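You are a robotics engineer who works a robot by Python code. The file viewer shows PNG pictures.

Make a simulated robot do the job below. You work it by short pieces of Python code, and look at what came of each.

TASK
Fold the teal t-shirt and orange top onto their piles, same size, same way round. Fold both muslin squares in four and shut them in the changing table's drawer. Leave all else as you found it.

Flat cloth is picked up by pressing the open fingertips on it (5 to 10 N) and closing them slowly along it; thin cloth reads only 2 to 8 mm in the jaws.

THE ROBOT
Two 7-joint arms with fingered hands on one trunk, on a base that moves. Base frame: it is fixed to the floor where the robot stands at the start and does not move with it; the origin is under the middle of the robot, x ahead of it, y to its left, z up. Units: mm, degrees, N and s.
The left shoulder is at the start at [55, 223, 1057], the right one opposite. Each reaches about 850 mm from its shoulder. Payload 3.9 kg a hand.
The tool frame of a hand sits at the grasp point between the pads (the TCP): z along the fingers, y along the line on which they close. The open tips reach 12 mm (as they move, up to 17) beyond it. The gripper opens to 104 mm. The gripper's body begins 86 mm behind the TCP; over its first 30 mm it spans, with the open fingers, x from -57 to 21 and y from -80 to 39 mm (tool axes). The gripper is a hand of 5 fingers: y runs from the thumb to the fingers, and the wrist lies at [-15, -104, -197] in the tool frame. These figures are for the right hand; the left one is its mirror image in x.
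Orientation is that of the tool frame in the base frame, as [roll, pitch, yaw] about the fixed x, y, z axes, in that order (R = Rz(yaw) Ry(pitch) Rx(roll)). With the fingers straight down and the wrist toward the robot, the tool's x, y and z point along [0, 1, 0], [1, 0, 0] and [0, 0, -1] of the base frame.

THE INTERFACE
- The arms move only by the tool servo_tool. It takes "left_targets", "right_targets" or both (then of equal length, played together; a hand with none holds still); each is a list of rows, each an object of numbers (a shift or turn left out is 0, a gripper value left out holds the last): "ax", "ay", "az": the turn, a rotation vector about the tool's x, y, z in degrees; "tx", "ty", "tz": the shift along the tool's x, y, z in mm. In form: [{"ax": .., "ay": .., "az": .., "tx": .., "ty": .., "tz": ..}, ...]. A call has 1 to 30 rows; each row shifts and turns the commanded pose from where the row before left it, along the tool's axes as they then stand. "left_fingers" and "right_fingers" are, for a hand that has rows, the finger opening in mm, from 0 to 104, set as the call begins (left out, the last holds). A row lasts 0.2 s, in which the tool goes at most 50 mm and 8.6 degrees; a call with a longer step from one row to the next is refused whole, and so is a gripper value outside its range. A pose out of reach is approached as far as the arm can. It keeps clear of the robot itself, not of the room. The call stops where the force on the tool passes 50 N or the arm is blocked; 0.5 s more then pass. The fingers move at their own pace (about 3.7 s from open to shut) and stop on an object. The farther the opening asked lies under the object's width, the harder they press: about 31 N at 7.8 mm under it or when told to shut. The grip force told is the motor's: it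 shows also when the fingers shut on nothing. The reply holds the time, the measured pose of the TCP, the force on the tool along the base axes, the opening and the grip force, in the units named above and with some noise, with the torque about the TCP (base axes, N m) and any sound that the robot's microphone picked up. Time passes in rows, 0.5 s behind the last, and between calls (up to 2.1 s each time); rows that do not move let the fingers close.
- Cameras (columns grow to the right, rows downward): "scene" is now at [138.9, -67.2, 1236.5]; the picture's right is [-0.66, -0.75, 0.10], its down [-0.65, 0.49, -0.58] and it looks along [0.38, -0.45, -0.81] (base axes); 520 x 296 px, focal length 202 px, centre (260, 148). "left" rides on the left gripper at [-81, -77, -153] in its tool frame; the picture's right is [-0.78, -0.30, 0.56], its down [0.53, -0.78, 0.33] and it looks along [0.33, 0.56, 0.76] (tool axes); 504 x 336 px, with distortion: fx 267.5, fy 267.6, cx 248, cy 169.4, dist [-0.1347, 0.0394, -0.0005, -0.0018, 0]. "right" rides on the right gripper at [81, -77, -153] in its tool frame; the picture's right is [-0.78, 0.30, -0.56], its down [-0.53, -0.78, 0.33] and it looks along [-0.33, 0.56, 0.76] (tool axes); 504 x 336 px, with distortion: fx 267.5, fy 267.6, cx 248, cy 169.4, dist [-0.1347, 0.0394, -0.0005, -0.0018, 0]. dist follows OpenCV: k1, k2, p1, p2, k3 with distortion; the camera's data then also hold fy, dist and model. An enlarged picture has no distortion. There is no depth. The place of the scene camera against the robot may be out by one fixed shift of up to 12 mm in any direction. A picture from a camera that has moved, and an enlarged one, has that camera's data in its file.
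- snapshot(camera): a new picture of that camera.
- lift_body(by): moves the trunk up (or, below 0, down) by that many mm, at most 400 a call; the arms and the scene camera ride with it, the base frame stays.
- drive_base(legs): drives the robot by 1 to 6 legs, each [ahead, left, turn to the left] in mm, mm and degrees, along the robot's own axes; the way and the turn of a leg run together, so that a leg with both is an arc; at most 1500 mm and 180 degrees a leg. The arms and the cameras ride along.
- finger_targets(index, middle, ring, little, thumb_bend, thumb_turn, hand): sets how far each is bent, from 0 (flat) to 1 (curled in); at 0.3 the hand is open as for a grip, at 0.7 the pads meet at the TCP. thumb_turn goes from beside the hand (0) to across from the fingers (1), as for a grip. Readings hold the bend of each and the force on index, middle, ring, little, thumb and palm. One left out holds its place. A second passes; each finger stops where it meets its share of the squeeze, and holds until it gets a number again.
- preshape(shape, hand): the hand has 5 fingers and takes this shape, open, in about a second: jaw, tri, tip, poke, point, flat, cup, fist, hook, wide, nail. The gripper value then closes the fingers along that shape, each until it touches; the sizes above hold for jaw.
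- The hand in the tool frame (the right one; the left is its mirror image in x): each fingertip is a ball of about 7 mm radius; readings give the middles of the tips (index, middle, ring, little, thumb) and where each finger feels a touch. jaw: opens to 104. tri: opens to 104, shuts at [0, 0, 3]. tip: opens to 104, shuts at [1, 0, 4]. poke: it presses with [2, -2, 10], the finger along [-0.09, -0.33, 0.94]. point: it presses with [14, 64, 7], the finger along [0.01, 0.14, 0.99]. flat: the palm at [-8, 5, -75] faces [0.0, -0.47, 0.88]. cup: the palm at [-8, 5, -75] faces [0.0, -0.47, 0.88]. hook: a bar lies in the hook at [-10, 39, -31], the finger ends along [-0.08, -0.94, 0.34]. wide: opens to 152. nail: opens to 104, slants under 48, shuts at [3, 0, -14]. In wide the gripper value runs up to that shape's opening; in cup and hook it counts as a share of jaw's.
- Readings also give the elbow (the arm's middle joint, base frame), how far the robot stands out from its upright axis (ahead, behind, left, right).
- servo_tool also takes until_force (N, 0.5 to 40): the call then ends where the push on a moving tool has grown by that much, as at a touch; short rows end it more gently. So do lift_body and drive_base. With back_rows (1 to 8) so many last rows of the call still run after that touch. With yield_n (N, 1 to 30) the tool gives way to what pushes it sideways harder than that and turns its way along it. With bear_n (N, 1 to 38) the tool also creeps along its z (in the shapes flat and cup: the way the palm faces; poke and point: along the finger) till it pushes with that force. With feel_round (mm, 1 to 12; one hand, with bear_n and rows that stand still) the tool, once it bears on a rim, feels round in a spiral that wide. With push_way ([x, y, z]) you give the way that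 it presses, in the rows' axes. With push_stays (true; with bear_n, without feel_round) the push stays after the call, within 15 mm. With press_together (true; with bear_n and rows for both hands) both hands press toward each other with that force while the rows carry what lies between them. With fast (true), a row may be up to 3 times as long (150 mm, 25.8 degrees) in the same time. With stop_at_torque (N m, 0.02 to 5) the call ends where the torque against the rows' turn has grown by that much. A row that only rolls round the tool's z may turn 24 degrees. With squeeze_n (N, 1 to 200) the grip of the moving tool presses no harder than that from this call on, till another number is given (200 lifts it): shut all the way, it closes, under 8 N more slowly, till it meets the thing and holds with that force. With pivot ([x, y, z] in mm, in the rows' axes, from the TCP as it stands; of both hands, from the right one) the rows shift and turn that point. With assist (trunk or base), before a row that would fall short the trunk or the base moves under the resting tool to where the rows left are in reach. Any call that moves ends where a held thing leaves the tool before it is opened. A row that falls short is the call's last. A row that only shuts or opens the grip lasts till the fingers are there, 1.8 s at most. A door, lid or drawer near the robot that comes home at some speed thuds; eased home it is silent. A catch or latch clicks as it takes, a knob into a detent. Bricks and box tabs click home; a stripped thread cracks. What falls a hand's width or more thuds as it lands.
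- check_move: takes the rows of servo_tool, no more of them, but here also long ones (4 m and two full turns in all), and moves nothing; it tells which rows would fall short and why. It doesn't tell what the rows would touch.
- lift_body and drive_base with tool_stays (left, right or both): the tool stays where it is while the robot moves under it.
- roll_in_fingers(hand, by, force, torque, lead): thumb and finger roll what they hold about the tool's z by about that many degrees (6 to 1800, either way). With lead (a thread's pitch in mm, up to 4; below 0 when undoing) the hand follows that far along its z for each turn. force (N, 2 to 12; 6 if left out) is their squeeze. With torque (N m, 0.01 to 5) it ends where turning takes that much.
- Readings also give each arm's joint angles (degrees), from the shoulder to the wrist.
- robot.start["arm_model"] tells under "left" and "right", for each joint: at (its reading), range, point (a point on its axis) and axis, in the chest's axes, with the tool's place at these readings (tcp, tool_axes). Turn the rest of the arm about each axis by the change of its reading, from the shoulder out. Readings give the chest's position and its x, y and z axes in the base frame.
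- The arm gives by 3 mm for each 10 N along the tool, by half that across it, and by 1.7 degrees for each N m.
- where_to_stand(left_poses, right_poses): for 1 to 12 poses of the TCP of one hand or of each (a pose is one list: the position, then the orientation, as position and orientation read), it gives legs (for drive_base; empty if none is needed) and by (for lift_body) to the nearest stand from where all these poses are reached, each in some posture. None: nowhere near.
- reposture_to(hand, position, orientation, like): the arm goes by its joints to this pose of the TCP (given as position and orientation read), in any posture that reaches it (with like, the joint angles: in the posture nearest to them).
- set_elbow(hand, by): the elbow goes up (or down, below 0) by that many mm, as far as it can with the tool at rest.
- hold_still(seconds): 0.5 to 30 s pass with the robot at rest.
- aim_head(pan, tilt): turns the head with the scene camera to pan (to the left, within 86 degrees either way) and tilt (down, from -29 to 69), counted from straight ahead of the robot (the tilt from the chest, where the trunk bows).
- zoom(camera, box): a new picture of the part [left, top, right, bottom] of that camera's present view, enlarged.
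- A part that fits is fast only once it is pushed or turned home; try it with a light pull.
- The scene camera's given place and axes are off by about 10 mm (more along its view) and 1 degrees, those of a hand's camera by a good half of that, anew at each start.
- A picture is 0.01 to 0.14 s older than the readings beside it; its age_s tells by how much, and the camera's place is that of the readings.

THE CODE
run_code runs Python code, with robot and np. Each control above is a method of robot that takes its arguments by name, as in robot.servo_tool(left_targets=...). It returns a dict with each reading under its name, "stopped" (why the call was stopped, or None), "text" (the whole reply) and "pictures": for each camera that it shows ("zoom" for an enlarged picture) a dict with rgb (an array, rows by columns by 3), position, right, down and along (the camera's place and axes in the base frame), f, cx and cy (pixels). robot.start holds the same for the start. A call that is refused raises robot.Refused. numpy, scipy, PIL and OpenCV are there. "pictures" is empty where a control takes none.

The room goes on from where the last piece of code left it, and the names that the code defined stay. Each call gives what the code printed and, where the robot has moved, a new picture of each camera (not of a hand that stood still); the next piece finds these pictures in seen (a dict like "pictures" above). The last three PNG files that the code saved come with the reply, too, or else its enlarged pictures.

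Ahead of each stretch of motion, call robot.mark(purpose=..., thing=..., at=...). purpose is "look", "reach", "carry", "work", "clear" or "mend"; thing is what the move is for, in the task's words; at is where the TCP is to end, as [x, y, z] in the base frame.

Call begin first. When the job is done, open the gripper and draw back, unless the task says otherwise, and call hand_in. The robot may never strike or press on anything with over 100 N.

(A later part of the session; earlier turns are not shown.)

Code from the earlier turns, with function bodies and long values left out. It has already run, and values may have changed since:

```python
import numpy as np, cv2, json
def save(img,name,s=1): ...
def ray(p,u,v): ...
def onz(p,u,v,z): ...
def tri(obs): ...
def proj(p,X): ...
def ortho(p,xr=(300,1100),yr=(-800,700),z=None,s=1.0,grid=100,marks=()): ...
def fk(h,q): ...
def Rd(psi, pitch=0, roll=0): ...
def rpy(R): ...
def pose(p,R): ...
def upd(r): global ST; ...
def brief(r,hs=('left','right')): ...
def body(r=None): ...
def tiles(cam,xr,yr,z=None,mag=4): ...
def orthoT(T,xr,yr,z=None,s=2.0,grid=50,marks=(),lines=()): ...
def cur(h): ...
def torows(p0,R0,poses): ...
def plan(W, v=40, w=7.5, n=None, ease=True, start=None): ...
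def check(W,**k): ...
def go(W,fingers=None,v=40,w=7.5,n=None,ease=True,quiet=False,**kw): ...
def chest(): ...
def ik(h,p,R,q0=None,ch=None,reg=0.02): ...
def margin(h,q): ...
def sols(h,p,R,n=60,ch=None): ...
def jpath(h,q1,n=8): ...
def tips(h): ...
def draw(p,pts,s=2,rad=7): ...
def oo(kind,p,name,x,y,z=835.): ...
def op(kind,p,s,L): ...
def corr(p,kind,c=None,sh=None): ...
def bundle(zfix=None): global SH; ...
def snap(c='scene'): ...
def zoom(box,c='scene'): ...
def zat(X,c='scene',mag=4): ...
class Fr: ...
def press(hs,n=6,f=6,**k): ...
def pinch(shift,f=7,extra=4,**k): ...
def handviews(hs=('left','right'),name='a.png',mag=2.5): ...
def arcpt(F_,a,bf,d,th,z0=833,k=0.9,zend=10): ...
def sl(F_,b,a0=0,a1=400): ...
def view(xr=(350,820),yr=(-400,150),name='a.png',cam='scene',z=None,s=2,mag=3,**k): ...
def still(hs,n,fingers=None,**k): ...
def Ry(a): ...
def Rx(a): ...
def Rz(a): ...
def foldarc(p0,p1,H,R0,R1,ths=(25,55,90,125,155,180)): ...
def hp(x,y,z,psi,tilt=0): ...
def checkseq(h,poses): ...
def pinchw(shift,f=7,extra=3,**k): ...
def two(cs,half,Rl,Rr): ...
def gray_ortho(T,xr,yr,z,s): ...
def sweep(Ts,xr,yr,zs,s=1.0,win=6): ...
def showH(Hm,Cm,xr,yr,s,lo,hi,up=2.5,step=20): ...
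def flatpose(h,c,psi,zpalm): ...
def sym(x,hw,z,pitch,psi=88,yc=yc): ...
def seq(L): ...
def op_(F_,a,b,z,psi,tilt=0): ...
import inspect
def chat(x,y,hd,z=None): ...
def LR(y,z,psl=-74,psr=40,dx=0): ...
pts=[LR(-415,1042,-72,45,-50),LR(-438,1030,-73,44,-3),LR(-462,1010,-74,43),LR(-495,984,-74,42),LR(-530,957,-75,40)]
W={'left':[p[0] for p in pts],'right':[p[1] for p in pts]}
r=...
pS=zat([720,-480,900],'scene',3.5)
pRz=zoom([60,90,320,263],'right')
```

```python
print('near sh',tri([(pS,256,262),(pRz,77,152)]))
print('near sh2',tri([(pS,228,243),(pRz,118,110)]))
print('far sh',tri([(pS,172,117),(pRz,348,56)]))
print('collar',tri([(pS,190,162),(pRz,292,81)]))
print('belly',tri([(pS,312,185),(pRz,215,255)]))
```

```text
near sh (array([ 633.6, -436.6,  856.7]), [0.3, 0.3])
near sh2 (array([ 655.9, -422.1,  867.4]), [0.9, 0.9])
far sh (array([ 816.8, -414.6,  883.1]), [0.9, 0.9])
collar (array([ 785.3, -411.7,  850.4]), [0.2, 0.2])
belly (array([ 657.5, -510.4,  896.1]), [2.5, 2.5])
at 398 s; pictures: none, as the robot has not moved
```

```python
pts=[LR(-562,932,-78,34,4),LR(-588,908,-80,28,5),LR(-603,893,-82,24,4)]
W={'left':[p[0] for p in pts],'right':[p[1] for p in pts]}
r=check(W,v=14); print(r['text'][:300])
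if 'every row' in r['text']:
    r=go(W,v=14)
    handviews(['left','right'],'b.png',1.5)
    pS=zat([740,-520,880],'scene',4); save(pS['rgb'],'a.png',2)
    view((600,880),(-680,-380),name='c.png',cam='scene',z=880,s=2.5,mag=5)
```

```text
9 rows: every row is in reach
left fingertips at the last pose, as now bent (base frame): [[814.0, -610.0, 888.0], [831.0, -604.0, 888.0], [847.0, -603.0, 892.0], [862.0, -602.0, 904.0], [818.0, -588.0, 889.0]]
right fingertips at the last pose, as now bent (base frame): [[700.0, -586.0, 894.0], [707.0, -603.0, 894.0], [706.0, -621.0, 897.0], [712.0, -634.0, 909.0], [686.0, -600.0, 893.0]]
every row is in reach
left fingertips at the last pose, as now bent (base frame): [[814.0, -610.0, 888.0], [831.0, -604.0, 888.0], [847.0, -603.0, 892.0], [862.0, -602.0, 904.0], [818.0, -588.0, 889.0]]
right fingertips at the last pose, as now bent (base frame): [[700.0, -586.0, 894.0], [707.0, -60
t=400.7 stop=None
 l p=[819.1, -607.6, 892.3] o=[178.3, 0.1, 8.4] F=[-0.9, 0.5, 0.9] open=0.0 gf=31.2 q=[75, 20, -77, 34, 105, -54, -52] el=[579.0, -312.0, 1137.0]
 r p=[683.6, -600.5, 895.8] o=[171.8, -0.3, 114.0] F=[0.3, -0.6, 0.4] open=6.6 gf=30.7 q=[74, 11, -90, 73, 62, -38, 18] el=[312.0, -825.0, 1125.0]
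 left joints allow a turn about the tool's z of: [0.0, -120.0]
 right joints allow a turn about the tool's z of: [110.0, -60.0]
at 402 s; pictures: scene, right, left, b.png, a.png, c.png
```

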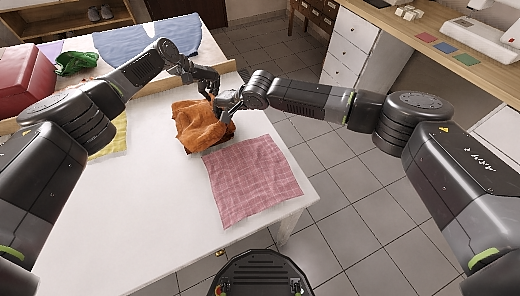

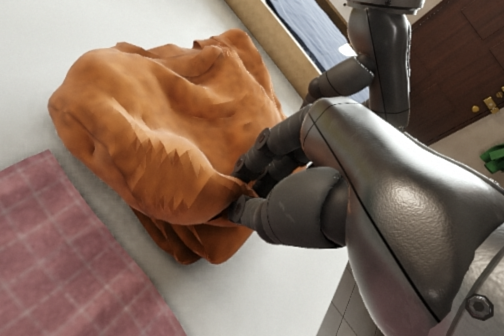

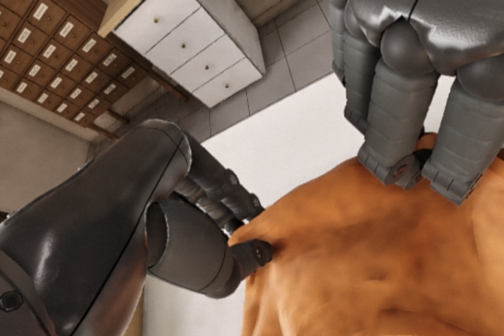

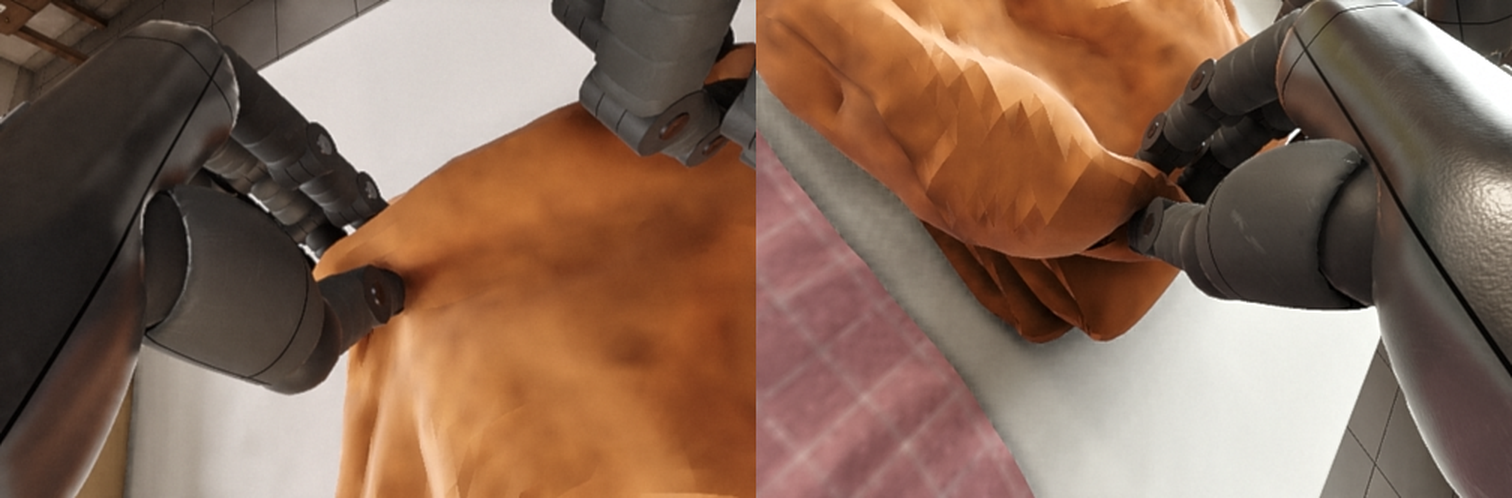

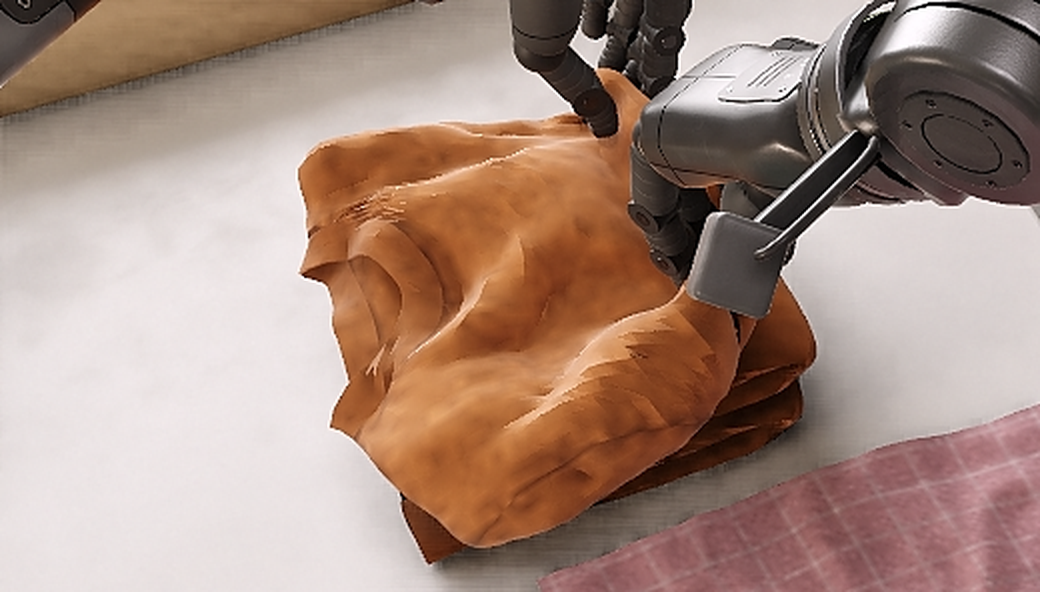

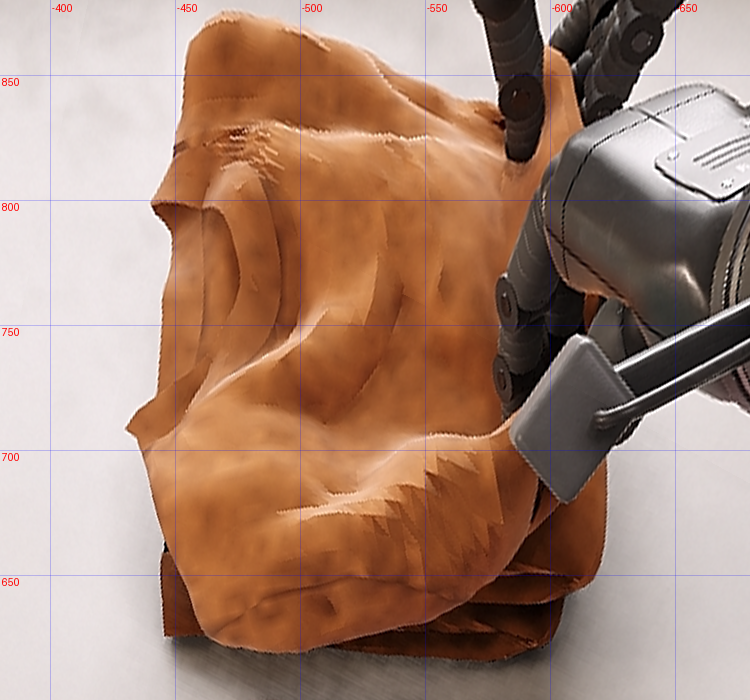

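```python
pS=zat([740,-520,880],'scene',4); pRz=zoom([30,10,330,210],'right'); save(pRz['rgb'],'b.png',2); save(pS['rgb'],'a.png',2)
view((600,880),(-680,-380),name='c.png',cam='right',z=880,s=2.5,mag=2)
```

```text
at 404 s; pictures: b.png, a.png, c.png
```

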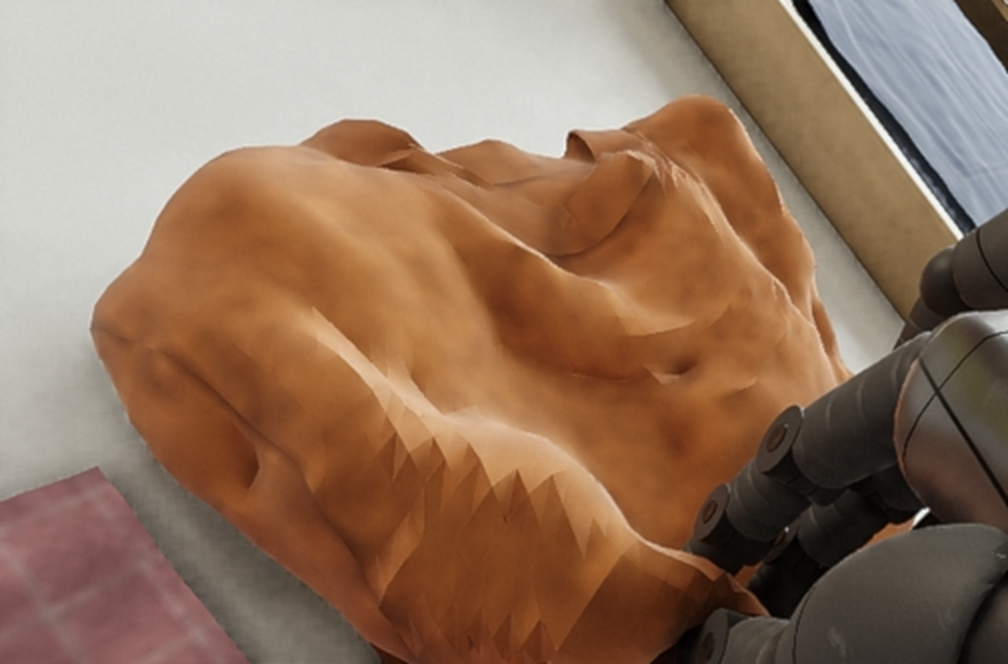

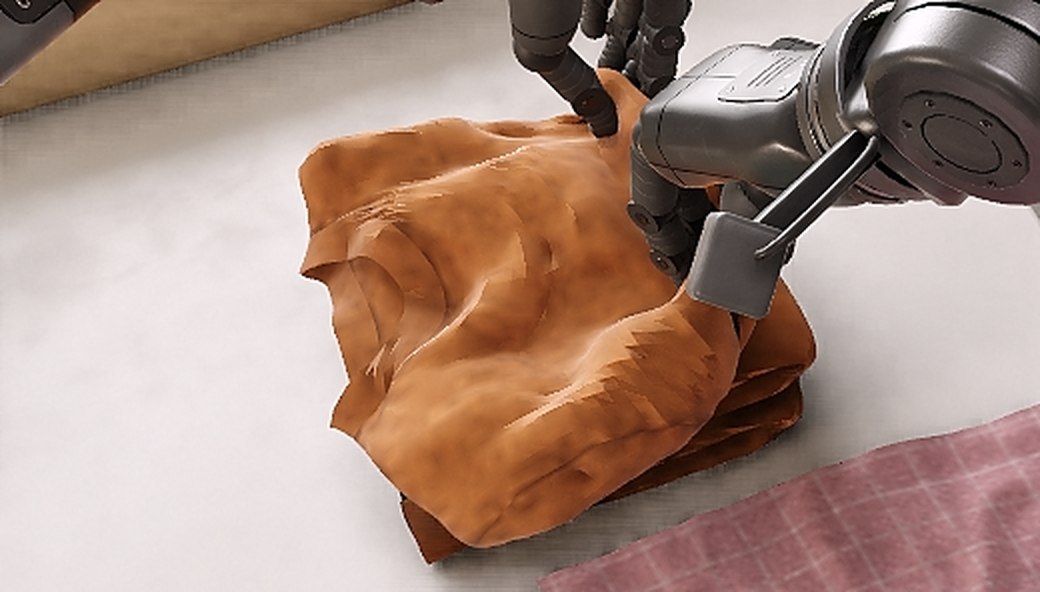

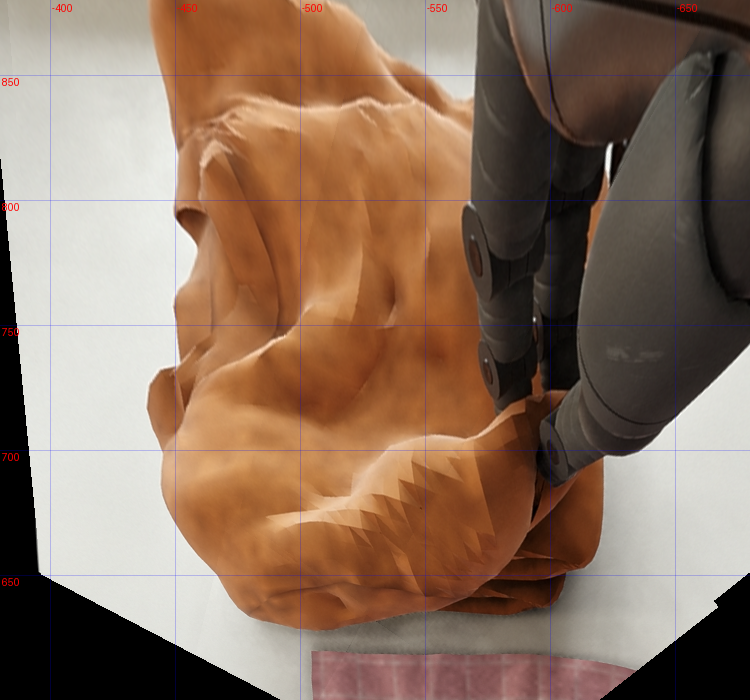

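```python
for n,a,b in [('near sh',(239,272),(47,163)),('far sh',(157,74),(350,49)),('collar far',(151,135),(285,66)),('crease near',(295,222),(135,221)),('ridge',(263,212),(157,153)),('neck',(195,108),(325,75)),('pleat',(243,140),(296,143))]:
    print(n,tri([(pS,*a),(pRz,*b)]))
```

```text
near sh (array([ 644.4, -464.1,  856.4]), [0.3, 0.3])
far sh (array([ 834.5, -464.9,  906.9]), [4.0, 4.0])
collar far (array([ 811.7, -440.4,  868.8]), [0.8, 0.8])
crease near (array([ 637.7, -518.5,  896.2]), [0.1, 0.1])
ridge (array([ 657.6, -499.4,  900.3]), [1.8, 1.8])
neck (array([ 777.7, -483.9,  910. ]), [1.6, 1.6])
pleat (array([ 739.3, -509. ,  893.6]), [2.1, 2.1])
at 404 s; pictures: none, as the robot has not moved
```

```python
robot.mark(purpose='clear',thing='orange top',at=[700,-560,960])
pl,Rl=cur('left'); pr,Rr=cur('right')
W={'left':[(pl+[0,-3,1],Rl),(pl+[0,-7,5],Rl)],'right':[(pr+[2,-1,1],Rr),(pr+[3,-3,3],Rr)]}
r=go(W,{'left':28,'right':30},n=5,quiet=True)
W={'left':[(pl+[-8,-3,45],Rd(-78,5)),(np.array([770,-520,1000]),Rd(-68,5)),(np.array([700,-380,1020]),Rd(-60,5))],'right':[(pr+[0,-3,45],Rr),(np.array([640,-590,965]),Rd(20,10)),(np.array([590,-560,965]),Rd(15,10))]}
r=check(W,v=30); print(r['text'][:100])
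if 'every row' in r['text']:
    r=go(W,v=30)
    pS=zat([740,-520,880],'scene',4); save(pS['rgb'],'a.png',2)
    view((600,880),(-680,-380),name='c.png',cam='scene',z=885,s=2.5,mag=5)
```

```text
13 rows: every row is in reach
left fingertips at the last pose, as now bent (base frame): [[704.0, -401.0, 1017.0], [719.0, -392.0, 1017.0], [734.0, -384.0, 1020.0], [747.0, -377.0, 1034.0], [687.0, -360.0, 1014.0]]
right fingertips at the last pose, as now bent (base frame): [[609.0, -548.0, 965.0], [614.0, -564.0, 965.0], [618.0, -581.0, 969.0], [621.0, -596.0, 981.0], [568.0, -565.0, 958.0]]
every row is in reach
left fingertips at the last pose, as now bent (base frame): [[704.0, -401.0, 1
t=409.2 stop=None
 l p=[698.0, -379.5, 1019.4] o=[174.8, 0.0, 29.9] F=[-0.5, -0.4, 0.2] open=27.6 gf=0.0 q=[85, 79, -86, 113, 86, -47, 4] el=[492.0, -8.0, 1213.0]
 r p=[589.3, -559.8, 965.2] o=[170.1, 0.1, 105.1] F=[-0.6, -1.1, 0.1] open=31.2 gf=0.0 q=[76, 18, -88, 106, 40, -60, 54] el=[288.0, -861.0, 1140.0]
 left joints allow a turn about the tool's z of: [180.0, -150.0]
 right joints allow a turn about the tool's z of: [140.0, -190.0]
at 409 s; pictures: scene, right, left, a.png, c.png
```

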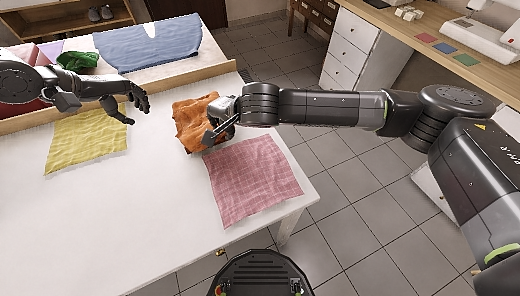

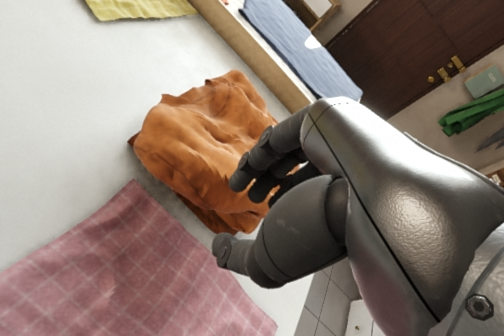

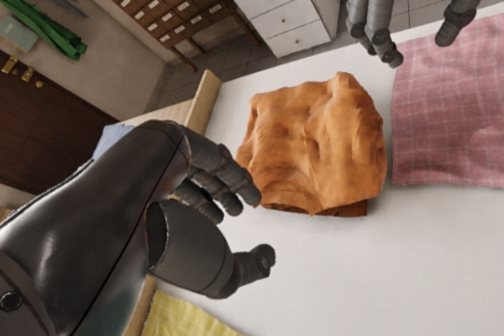

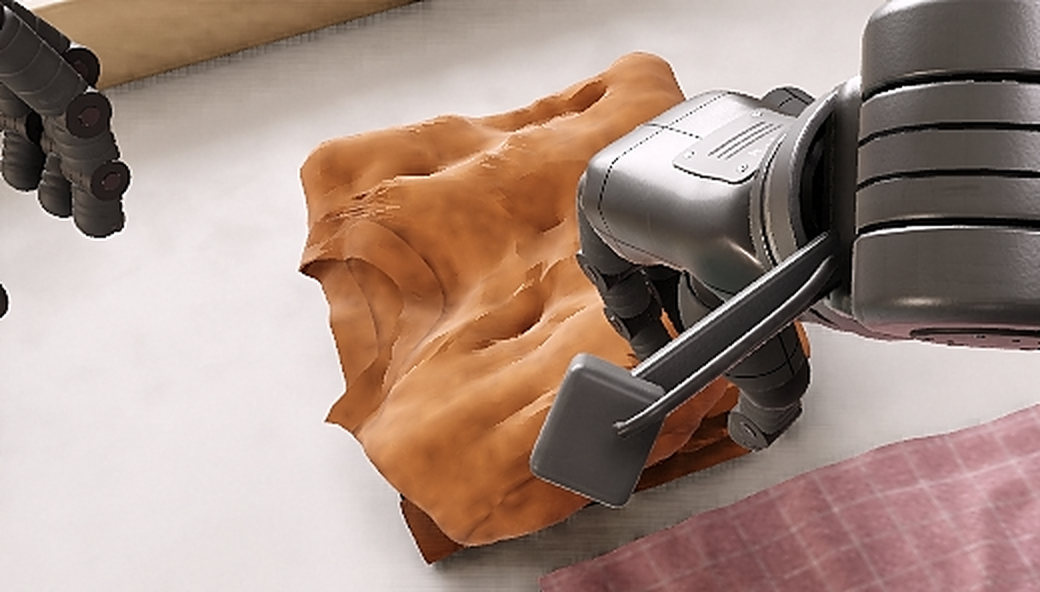

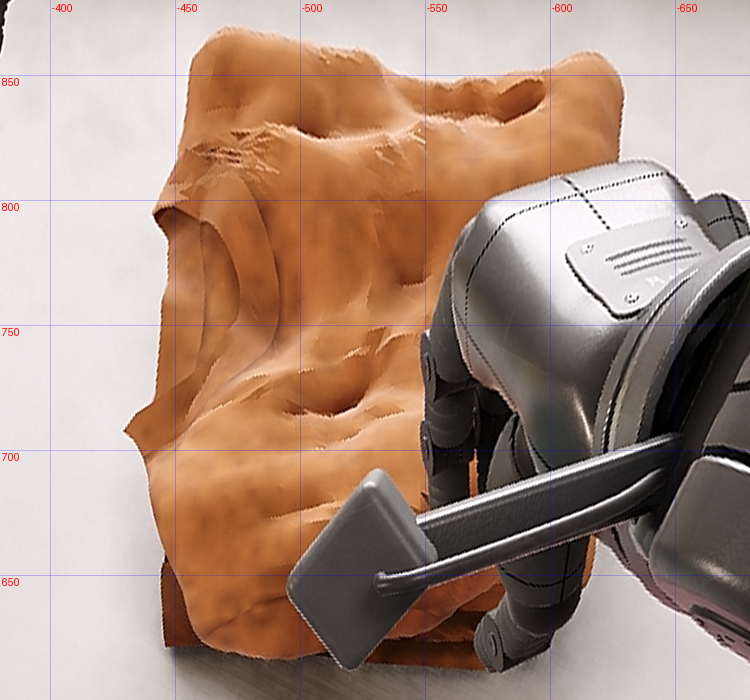

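```python
view((600,880),(-680,-380),name='a.png',cam='left',z=885,s=2.5,mag=2.3)
pLz=zat([745,-535,880],'left',2.2); save(pLz['rgb'],'b.png',2)
pRz=zat([745,-535,880],'right',2.2); save(pRz['rgb'],'c.png',2)
print(pLz['position'],pRz['position'])
```

```text
[ 585.2863676  -344.28022022 1165.38093462] [ 475.9297562  -518.02285119 1095.96386067]
at 409 s; pictures: a.png, b.png, c.png
```

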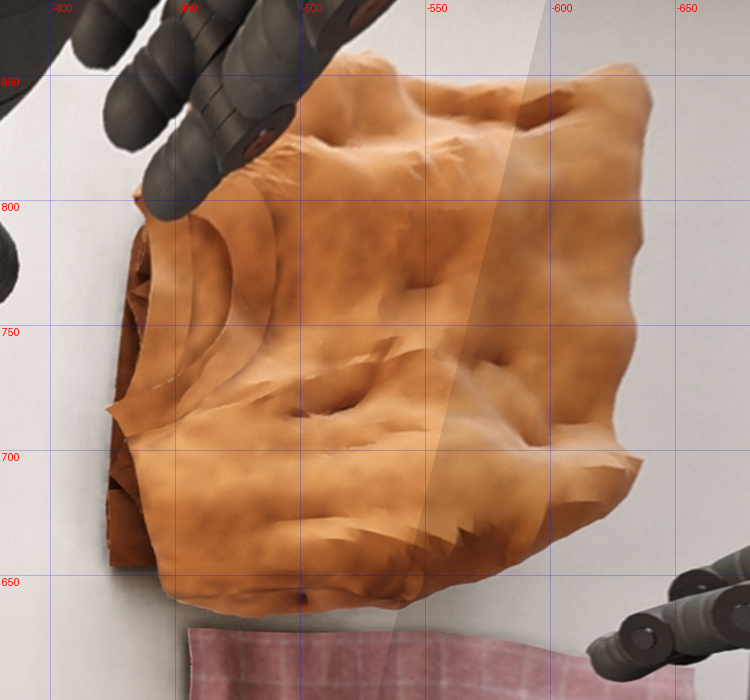

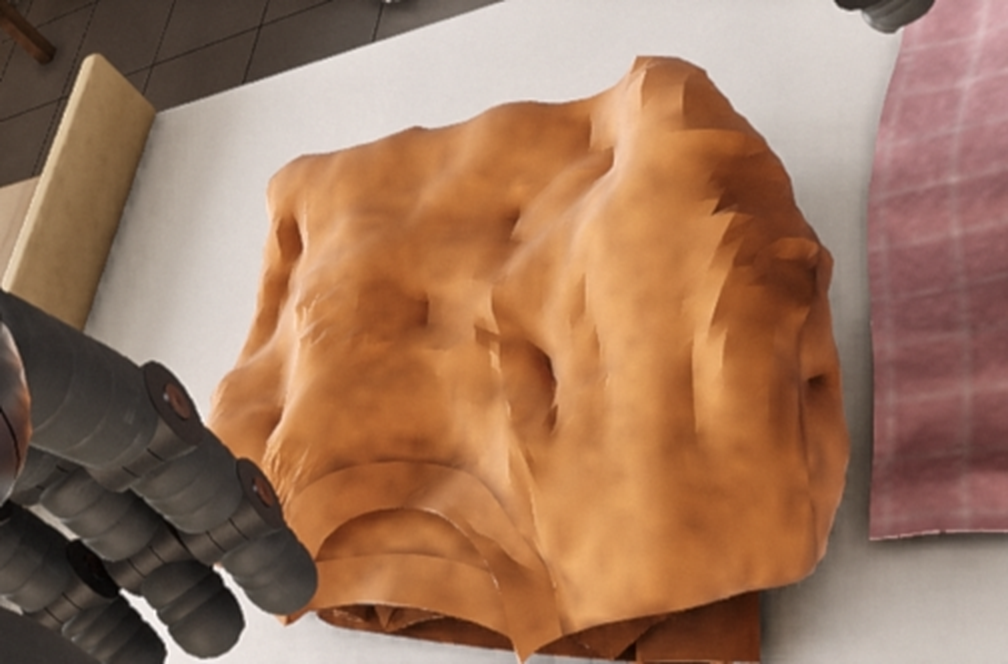

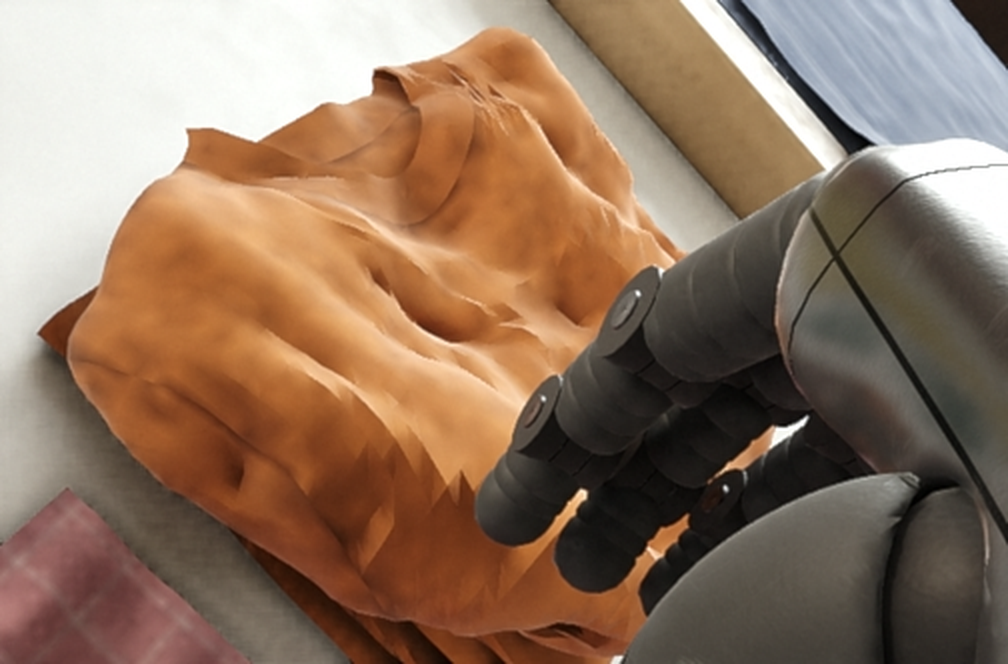

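```python
pS=zat([740,-520,880],'scene',4)
for n,obs in [('far fold corner',[(pS,322,27),(pLz,143,83)]),('far side notch',[(pS,297,45),(pLz,146,125)]),('near collar tip',[(pS,164,210),(pLz,261,331),(pRz,94,64)]),('far collar tip',[(pS,151,135),(pLz,143,312),(pRz,187,35)]),('near dimple',[(pLz,409,191),(pRz,119,235)]),('near sh',[(pS,235,272),(pLz,405,289),(pRz,34,180)]),('far sh',[(pS,158,73),(pRz,250,15)]),('dimple',[(pS,265,162),(pLz,274,190),(pRz,220,167)]),('pile corner',[(pS,215,281),(pRz,19,167)]),('pink corner',[(pS,269,291),(pLz,435,269),(pRz,34,244)])]:
    print(n,tri(obs))
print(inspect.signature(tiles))
Ts=[tiles([0,0,504,336],'left',2) if False else None]
```

```text
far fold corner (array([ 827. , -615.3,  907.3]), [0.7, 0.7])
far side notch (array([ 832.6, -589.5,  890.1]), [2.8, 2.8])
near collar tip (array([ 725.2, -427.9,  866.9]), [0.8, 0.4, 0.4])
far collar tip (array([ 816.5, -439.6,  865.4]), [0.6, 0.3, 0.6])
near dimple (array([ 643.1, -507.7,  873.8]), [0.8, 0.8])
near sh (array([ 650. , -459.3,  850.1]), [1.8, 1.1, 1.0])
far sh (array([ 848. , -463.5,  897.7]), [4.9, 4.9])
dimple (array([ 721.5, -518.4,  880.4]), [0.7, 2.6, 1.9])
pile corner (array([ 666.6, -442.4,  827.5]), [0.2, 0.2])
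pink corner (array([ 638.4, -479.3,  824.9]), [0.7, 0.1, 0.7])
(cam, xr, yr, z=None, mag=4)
at 409 s; pictures: 1020_zoom.png
```

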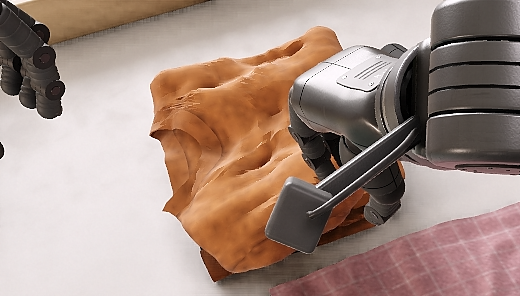

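```python
robot.mark(purpose='mend',thing='orange top',at=[688,-488,890])
W={'left':[(np.array([700,-330,1000]),Rd(-62,10)),(np.array([705,-300,975]),Rd(-65,15)),(np.array([705,-295,970]),Rd(-65,15))],
   'right':[(np.array([660,-510,950]),Rd(10,4)),(np.array([686,-489,925]),Rd(6,-2)),(np.array([687,-488,902]),Rd(6,-3))]}
r=check(W,v=28); print(r['text'][:100])
if 'every row' in r['text']:
    r=go(W,{'right':34},v=28)
    r=press(['right'],n=8,f=4)
    pLz=zat([700,-500,880],'left',2.5); save(pLz['rgb'],'b.png',2)
    pS=zat([720,-510,880],'scene',4); save(pS['rgb'],'a.png',2)
```

```text
7 rows: every row is in reach
left fingertips at the last pose, as now bent (base frame): [[709.0, -316.0, 972.0], [724.0, -309.0, 972.0], [740.0, -302.0, 975.0], [752.0, -294.0, 988.0], [696.0, -276.0, 962.0]]
right fingertips at the last pose, as now bent (base frame): [[708.0, -480.0, 897.0], [710.0, -496.0, 897.0], [712.0, -513.0, 901.0], [716.0, -528.0, 913.0], [664.0, -490.0, 900.0]]
every row is in reach
left fingertips at the last pose, as now bent (base frame): [[709.0, -316.0, 9
t=411.1 stop=None
 l p=[704.9, -294.9, 970.4] o=[165.2, 0.1, 25.3] F=[-0.5, -0.9, 0.6] open=27.6 gf=0.1 q=[76, 92, -91, 108, 119, -29, -43] el=[431.0, 37.0, 1218.0]
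 r p=[686.9, -487.7, 902.5] o=[-177.3, 0.2, 96.1] F=[-0.5, -0.6, 0.1] open=34.6 gf=0.0 q=[75, -11, -89, 62, 50, -60, 46] el=[365.0, -714.0, 1132.0]
 left joints allow a turn about the tool's z of: [160.0, 0.0]
 right joints allow a turn about the tool's z of: [30.0, -60.0]
t=413.2 stop=None
 r p=[686.2, -487.4, 889.2] o=[-177.3, 0.2, 96.1] F=[-0.7, -0.6, 0.4] open=34.6 gf=0.0 q=[73, -11, -90, 61, 49, -59, 46] el=[363.0, -712.0, 1125.0]
 left_mean force: [-0.42, -0.67, 0.68]
 right_mean force: [-0.63, -0.85, 0.21]
 right joints allow a turn about the tool's z of: [30.0, -60.0]
   right [0.0, 0.0, 0.0, 0.0, 0.0, 0.0] [[6.3, 23.7, 4.0], [-10.9, 23.7, 4.1], [-28.0, 24.0, -0.1], [-41.2, 25.6, -11.7], [0.7, -24.9, 3.2]]
at 413 s; pictures: scene, right, left, b.png, a.png
```

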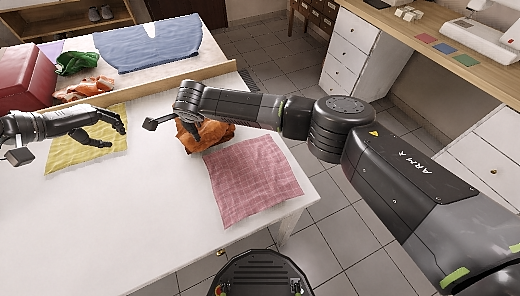

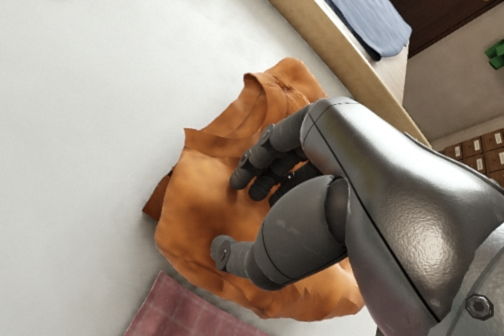

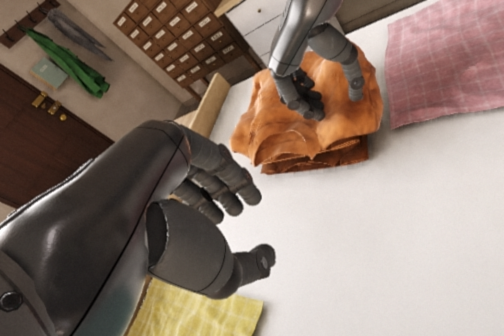

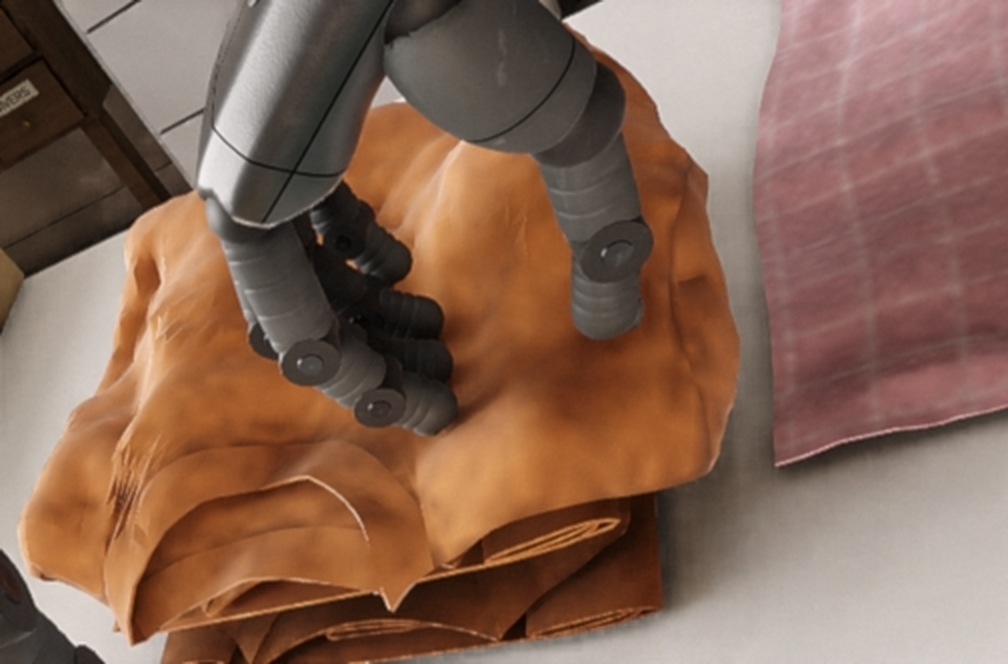

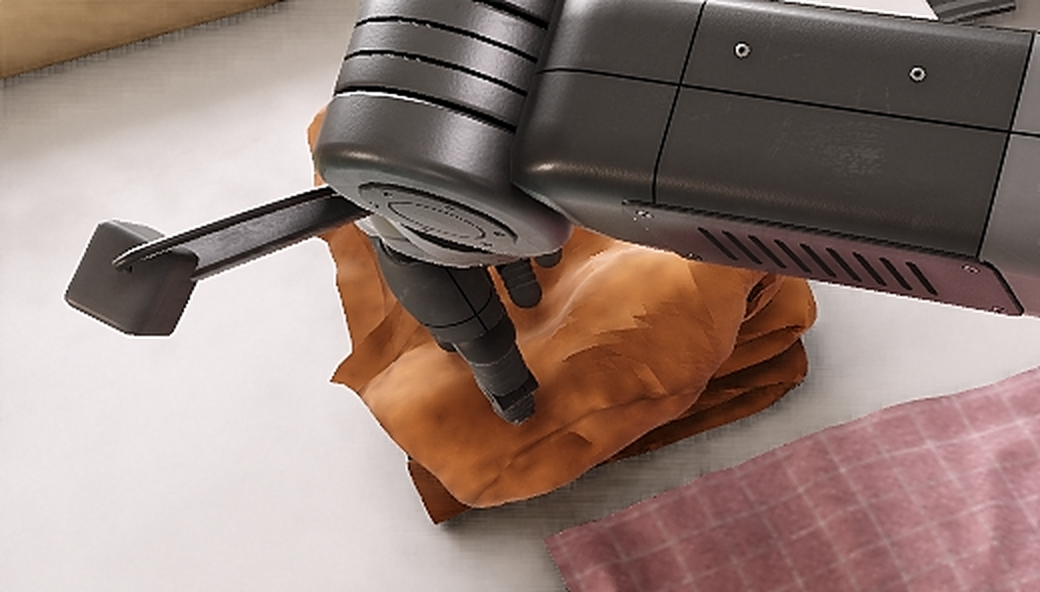

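```python
r=press(['right'],n=10,f=4)
pLz=zat([700,-500,880],'left',2.5); save(pLz['rgb'],'b.png',2)
```

```text
t=415.3 stop=None
 r p=[685.7, -488.0, 880.1] o=[-177.4, 0.2, 96.1] F=[-0.4, -1.0, 1.6] open=34.3 gf=0.1 q=[72, -11, -90, 60, 48, -58, 46] el=[362.0, -710.0, 1120.0]
 left_mean force: [-0.41, -0.65, 0.69]
 right_mean force: [-0.75, -0.8, 0.91]
 right joints allow a turn about the tool's z of: [30.0, -60.0]
   right [0.0, 0.1, 0.1, 0.0, 0.0, 0.1] [[6.3, 23.7, 4.0], [-10.9, 23.7, 4.1], [-28.0, 24.0, -0.1], [-41.2, 25.6, -11.7], [0.7, -24.9, 3.2]]
at 415 s; pictures: scene, right, b.png
```

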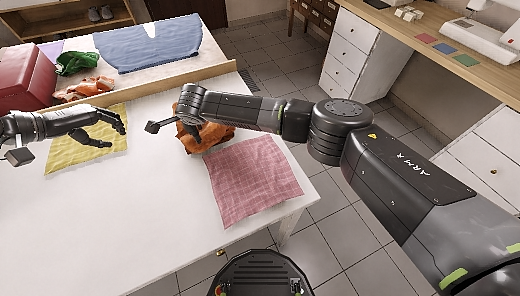

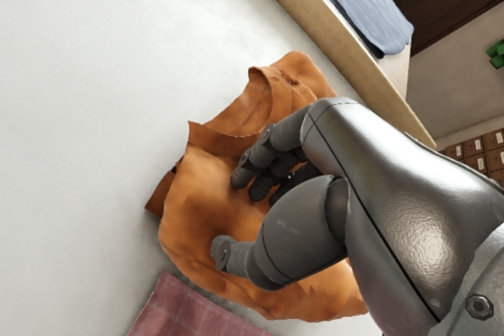

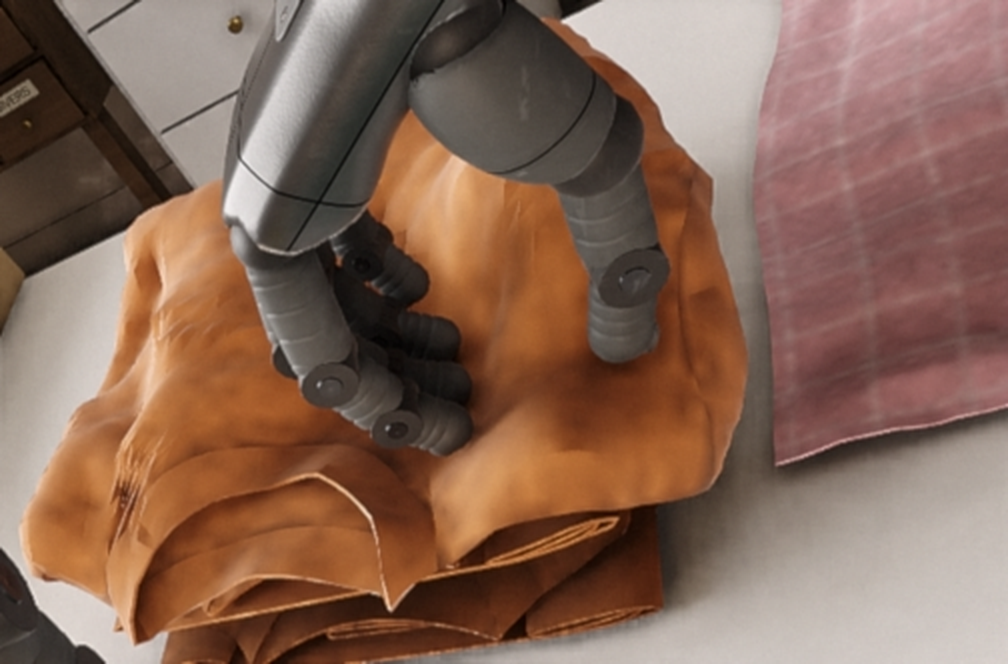

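```python
r=press(['right'],n=4,f=5)
r=pinchw({'right':[8,0]},f=5)
pr,Rr=cur('right')
W={'right':[(pr+[3,0,20],Rr),(pr+[14,0,52],Rd(6,-3))]}
r=go(W,v=14)
pLz=zat([710,-500,890],'left',2.5); save(pLz['rgb'],'b.png',2)
pS=zat([720,-510,890],'scene',4); save(pS['rgb'],'a.png',2)
```

```text
t=418.2 stop=None
 r p=[686.1, -488.0, 876.1] o=[-177.4, 0.2, 96.1] F=[-0.7, -0.9, 2.9] open=34.0 gf=0.1 q=[72, -11, -90, 60, 48, -58, 46] el=[361.0, -709.0, 1118.0]
 left_mean force: [-0.42, -0.67, 0.68]
 right_mean force: [-0.64, -0.94, 1.75]
 right joints allow a turn about the tool's z of: [30.0, -60.0]
   right [0.1, 0.0, 0.1, 0.0, 0.0, 0.1] [[6.3, 23.7, 4.0], [-10.9, 23.7, 4.1], [-28.0, 24.0, -0.1], [-41.2, 25.6, -11.7], [0.7, -24.9, 3.2]]
t=420.7 stop=None
 r p=[692.8, -488.0, 868.1] o=[-177.4, 0.2, 96.1] F=[-0.4, -1.0, 2.2] open=0.0 gf=31.1 q=[71, -13, -90, 56, 48, -56, 44] el=[362.0, -700.0, 1115.0]
 left_mean force: [-0.42, -0.64, 0.66]
 right_mean force: [-0.35, -0.82, 1.94]
 right joints allow a turn about the tool's z of: [30.0, -50.0]
   right [0.1, 0.0, 0.0, 0.0, 0.1, 0.0] [[5.7, 5.3, 6.0], [-12.1, 3.1, 5.9], [-28.2, 1.0, 0.1], [-43.2, 0.9, -11.6], [-0.6, -10.9, 3.3]]
t=422.1 stop=None
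 r p=[707.1, -487.9, 918.8] o=[-176.9, 0.0, 96.1] F=[-0.7, -0.9, -0.5] open=0.0 gf=30.8 q=[76, -14, -86, 54, 52, -60, 40] el=[371.0, -696.0, 1140.0]
 right joints allow a turn about the tool's z of: [30.0, -50.0]
at 423 s; pictures: scene, right, b.png, a.png
```

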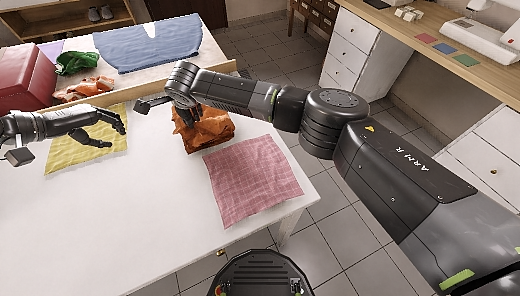

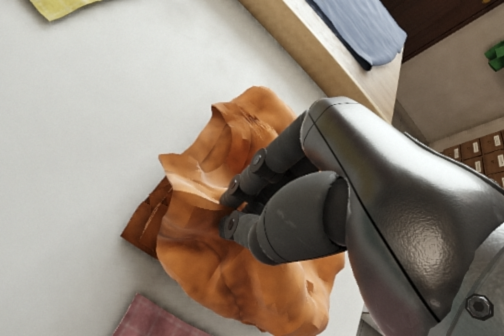

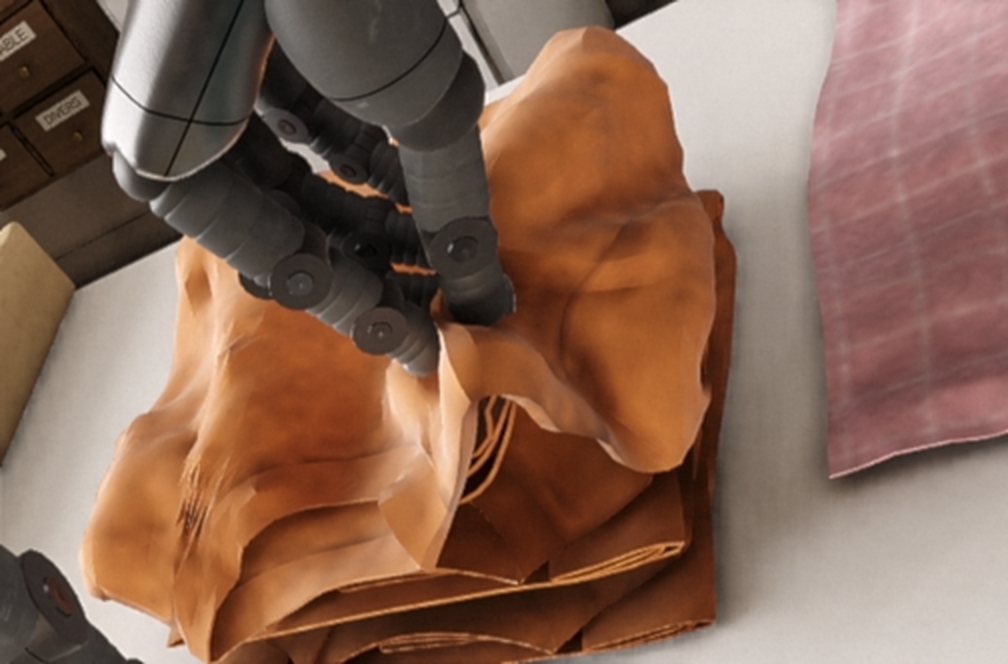

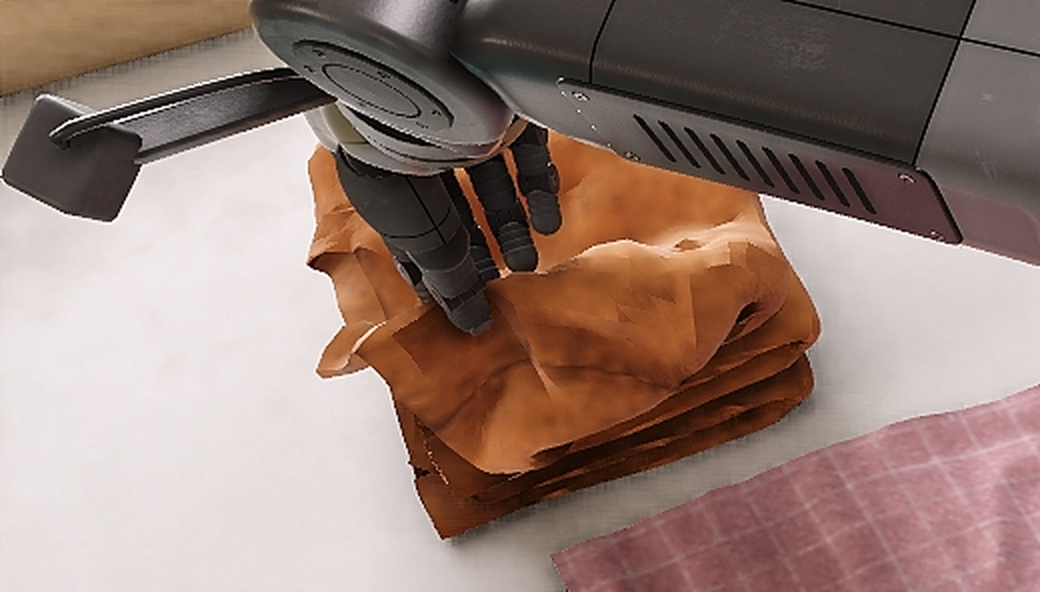

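```python
W={'right':[(np.array([718,-488,928]),Rd(6,18)),(np.array([728,-488,930]),Rd(6,38))]}
r=check(W,v=14); print(r['text'][:400])
if 'every row' in r['text']:
    r=go(W,v=14)
    pLz=zat([710,-500,890],'left',2.5); save(pLz['rgb'],'b.png',2)
    pS=zat([720,-510,890],'scene',4); save(pS['rgb'],'a.png',2)
```

```text
7 rows: every row is in reach
right fingertips at the last pose, as now bent (base frame): [[735.0, -481.0, 929.0], [736.0, -499.0, 928.0], [731.0, -516.0, 930.0], [726.0, -532.0, 940.0], [723.0, -489.0, 921.0]]
every row is in reach
right fingertips at the last pose, as now bent (base frame): [[735.0, -481.0, 929.0], [736.0, -499.0, 928.0], [731.0, -516.0, 930.0], [726.0, -532.0, 940.0], [723.0, -489.0, 921.0]]
t=424.7 stop=None
 r p=[727.6, -487.9, 930.4] o=[142.2, -0.2, 95.7] F=[-0.4, -1.2, -0.8] open=0.0 gf=31.2 q=[61, -2, -89, 76, -13, -46, 82] el=[323.0, -749.0, 1060.0]
 right joints allow a turn about the tool's z of: [50.0, -120.0]
at 425 s; pictures: scene, right, b.png, a.png
```

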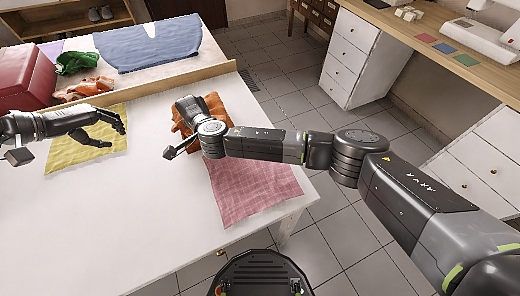

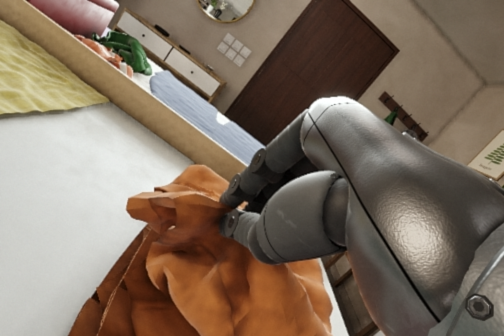

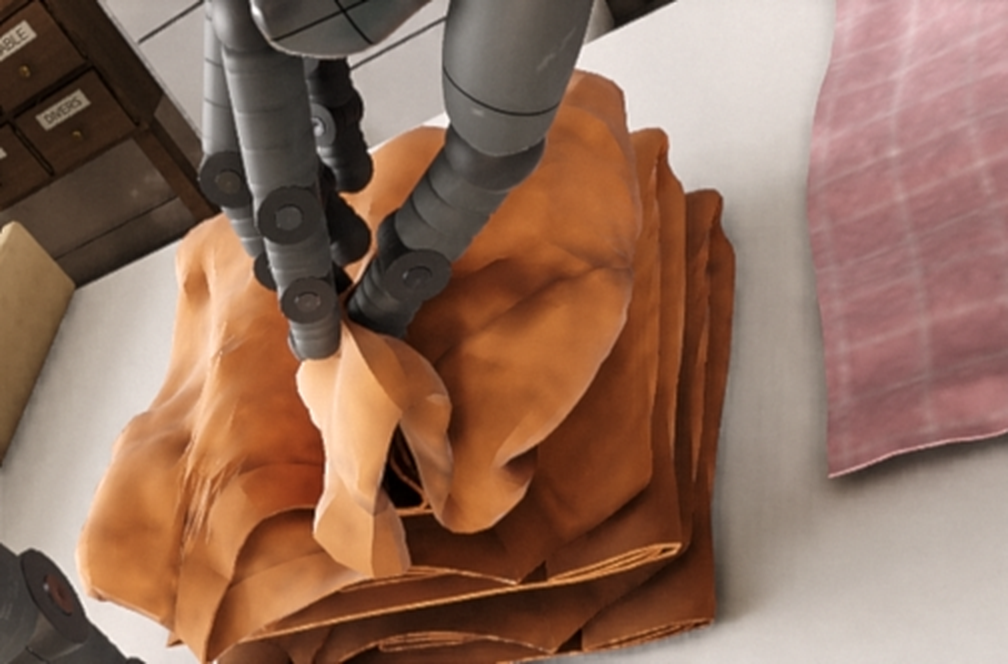

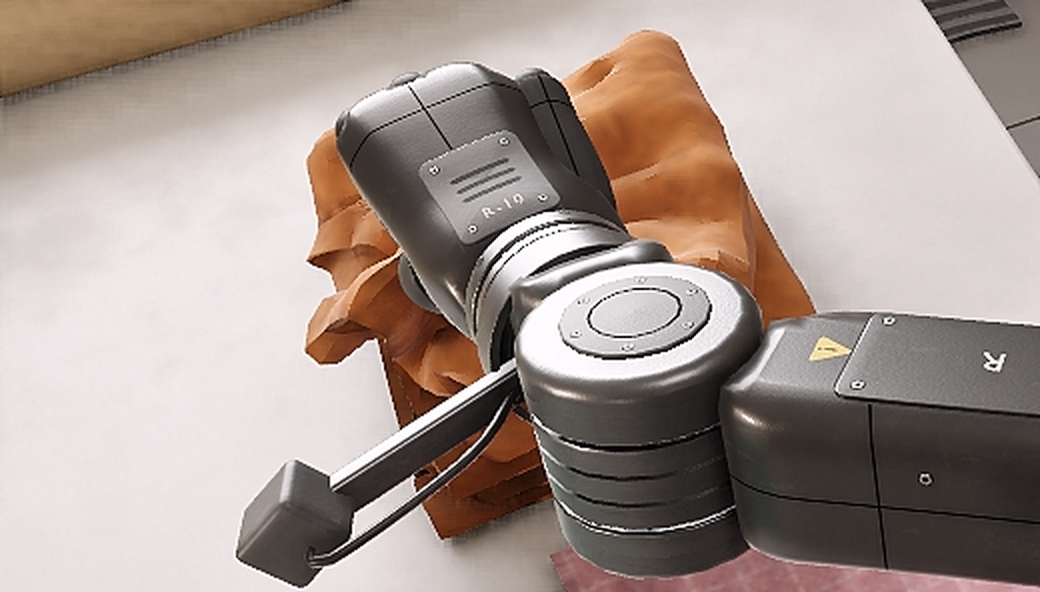

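```python
pR=snap('right')
print(tri([(pLz,245,262),(pR,160,288)]))
W={'right':[(np.array([728,-488,912]),Rd(6,42)),(np.array([715,-488,898]),Rd(6,45)),(np.array([700,-488,891]),Rd(6,47)),(np.array([686,-488,888]),Rd(6,47))]}
r=check(W,v=9); print(r['text'][:100])
if 'every row' in r['text']:
    r=go(W,v=9)
    pLz=zat([710,-500,890],'left',2.5); save(pLz['rgb'],'b.png',2)
    pS=zat([720,-510,890],'scene',4); save(pS['rgb'],'a.png',2)
```

```text
(array([ 727.2, -480.6,  841.3]), [0.6, 0.6])
10 rows: every row is in reach
right fingertips at the last pose, as now bent (base frame): [[694.0, -480.0, 889.0], [695.0, -499.0, 887.0], [690.0, -516.0, 888.0], [683.0, -532.0, 897.0], [683.0, -488.0, 879.0]]
every row is in reach
right fingertips at the last pose, as now bent (base frame): [[694.0, -480.0, 
t=429.9 stop=None
 r p=[686.1, -488.1, 888.1] o=[133.0, -0.1, 96.1] F=[0.4, -1.4, -0.3] open=0.0 gf=31.2 q=[49, 2, -90, 80, -41, -45, 96] el=[276.0, -752.0, 1003.0]
 right joints allow a turn about the tool's z of: [50.0, -200.0]
at 430 s; pictures: scene, right, b.png, a.png
```

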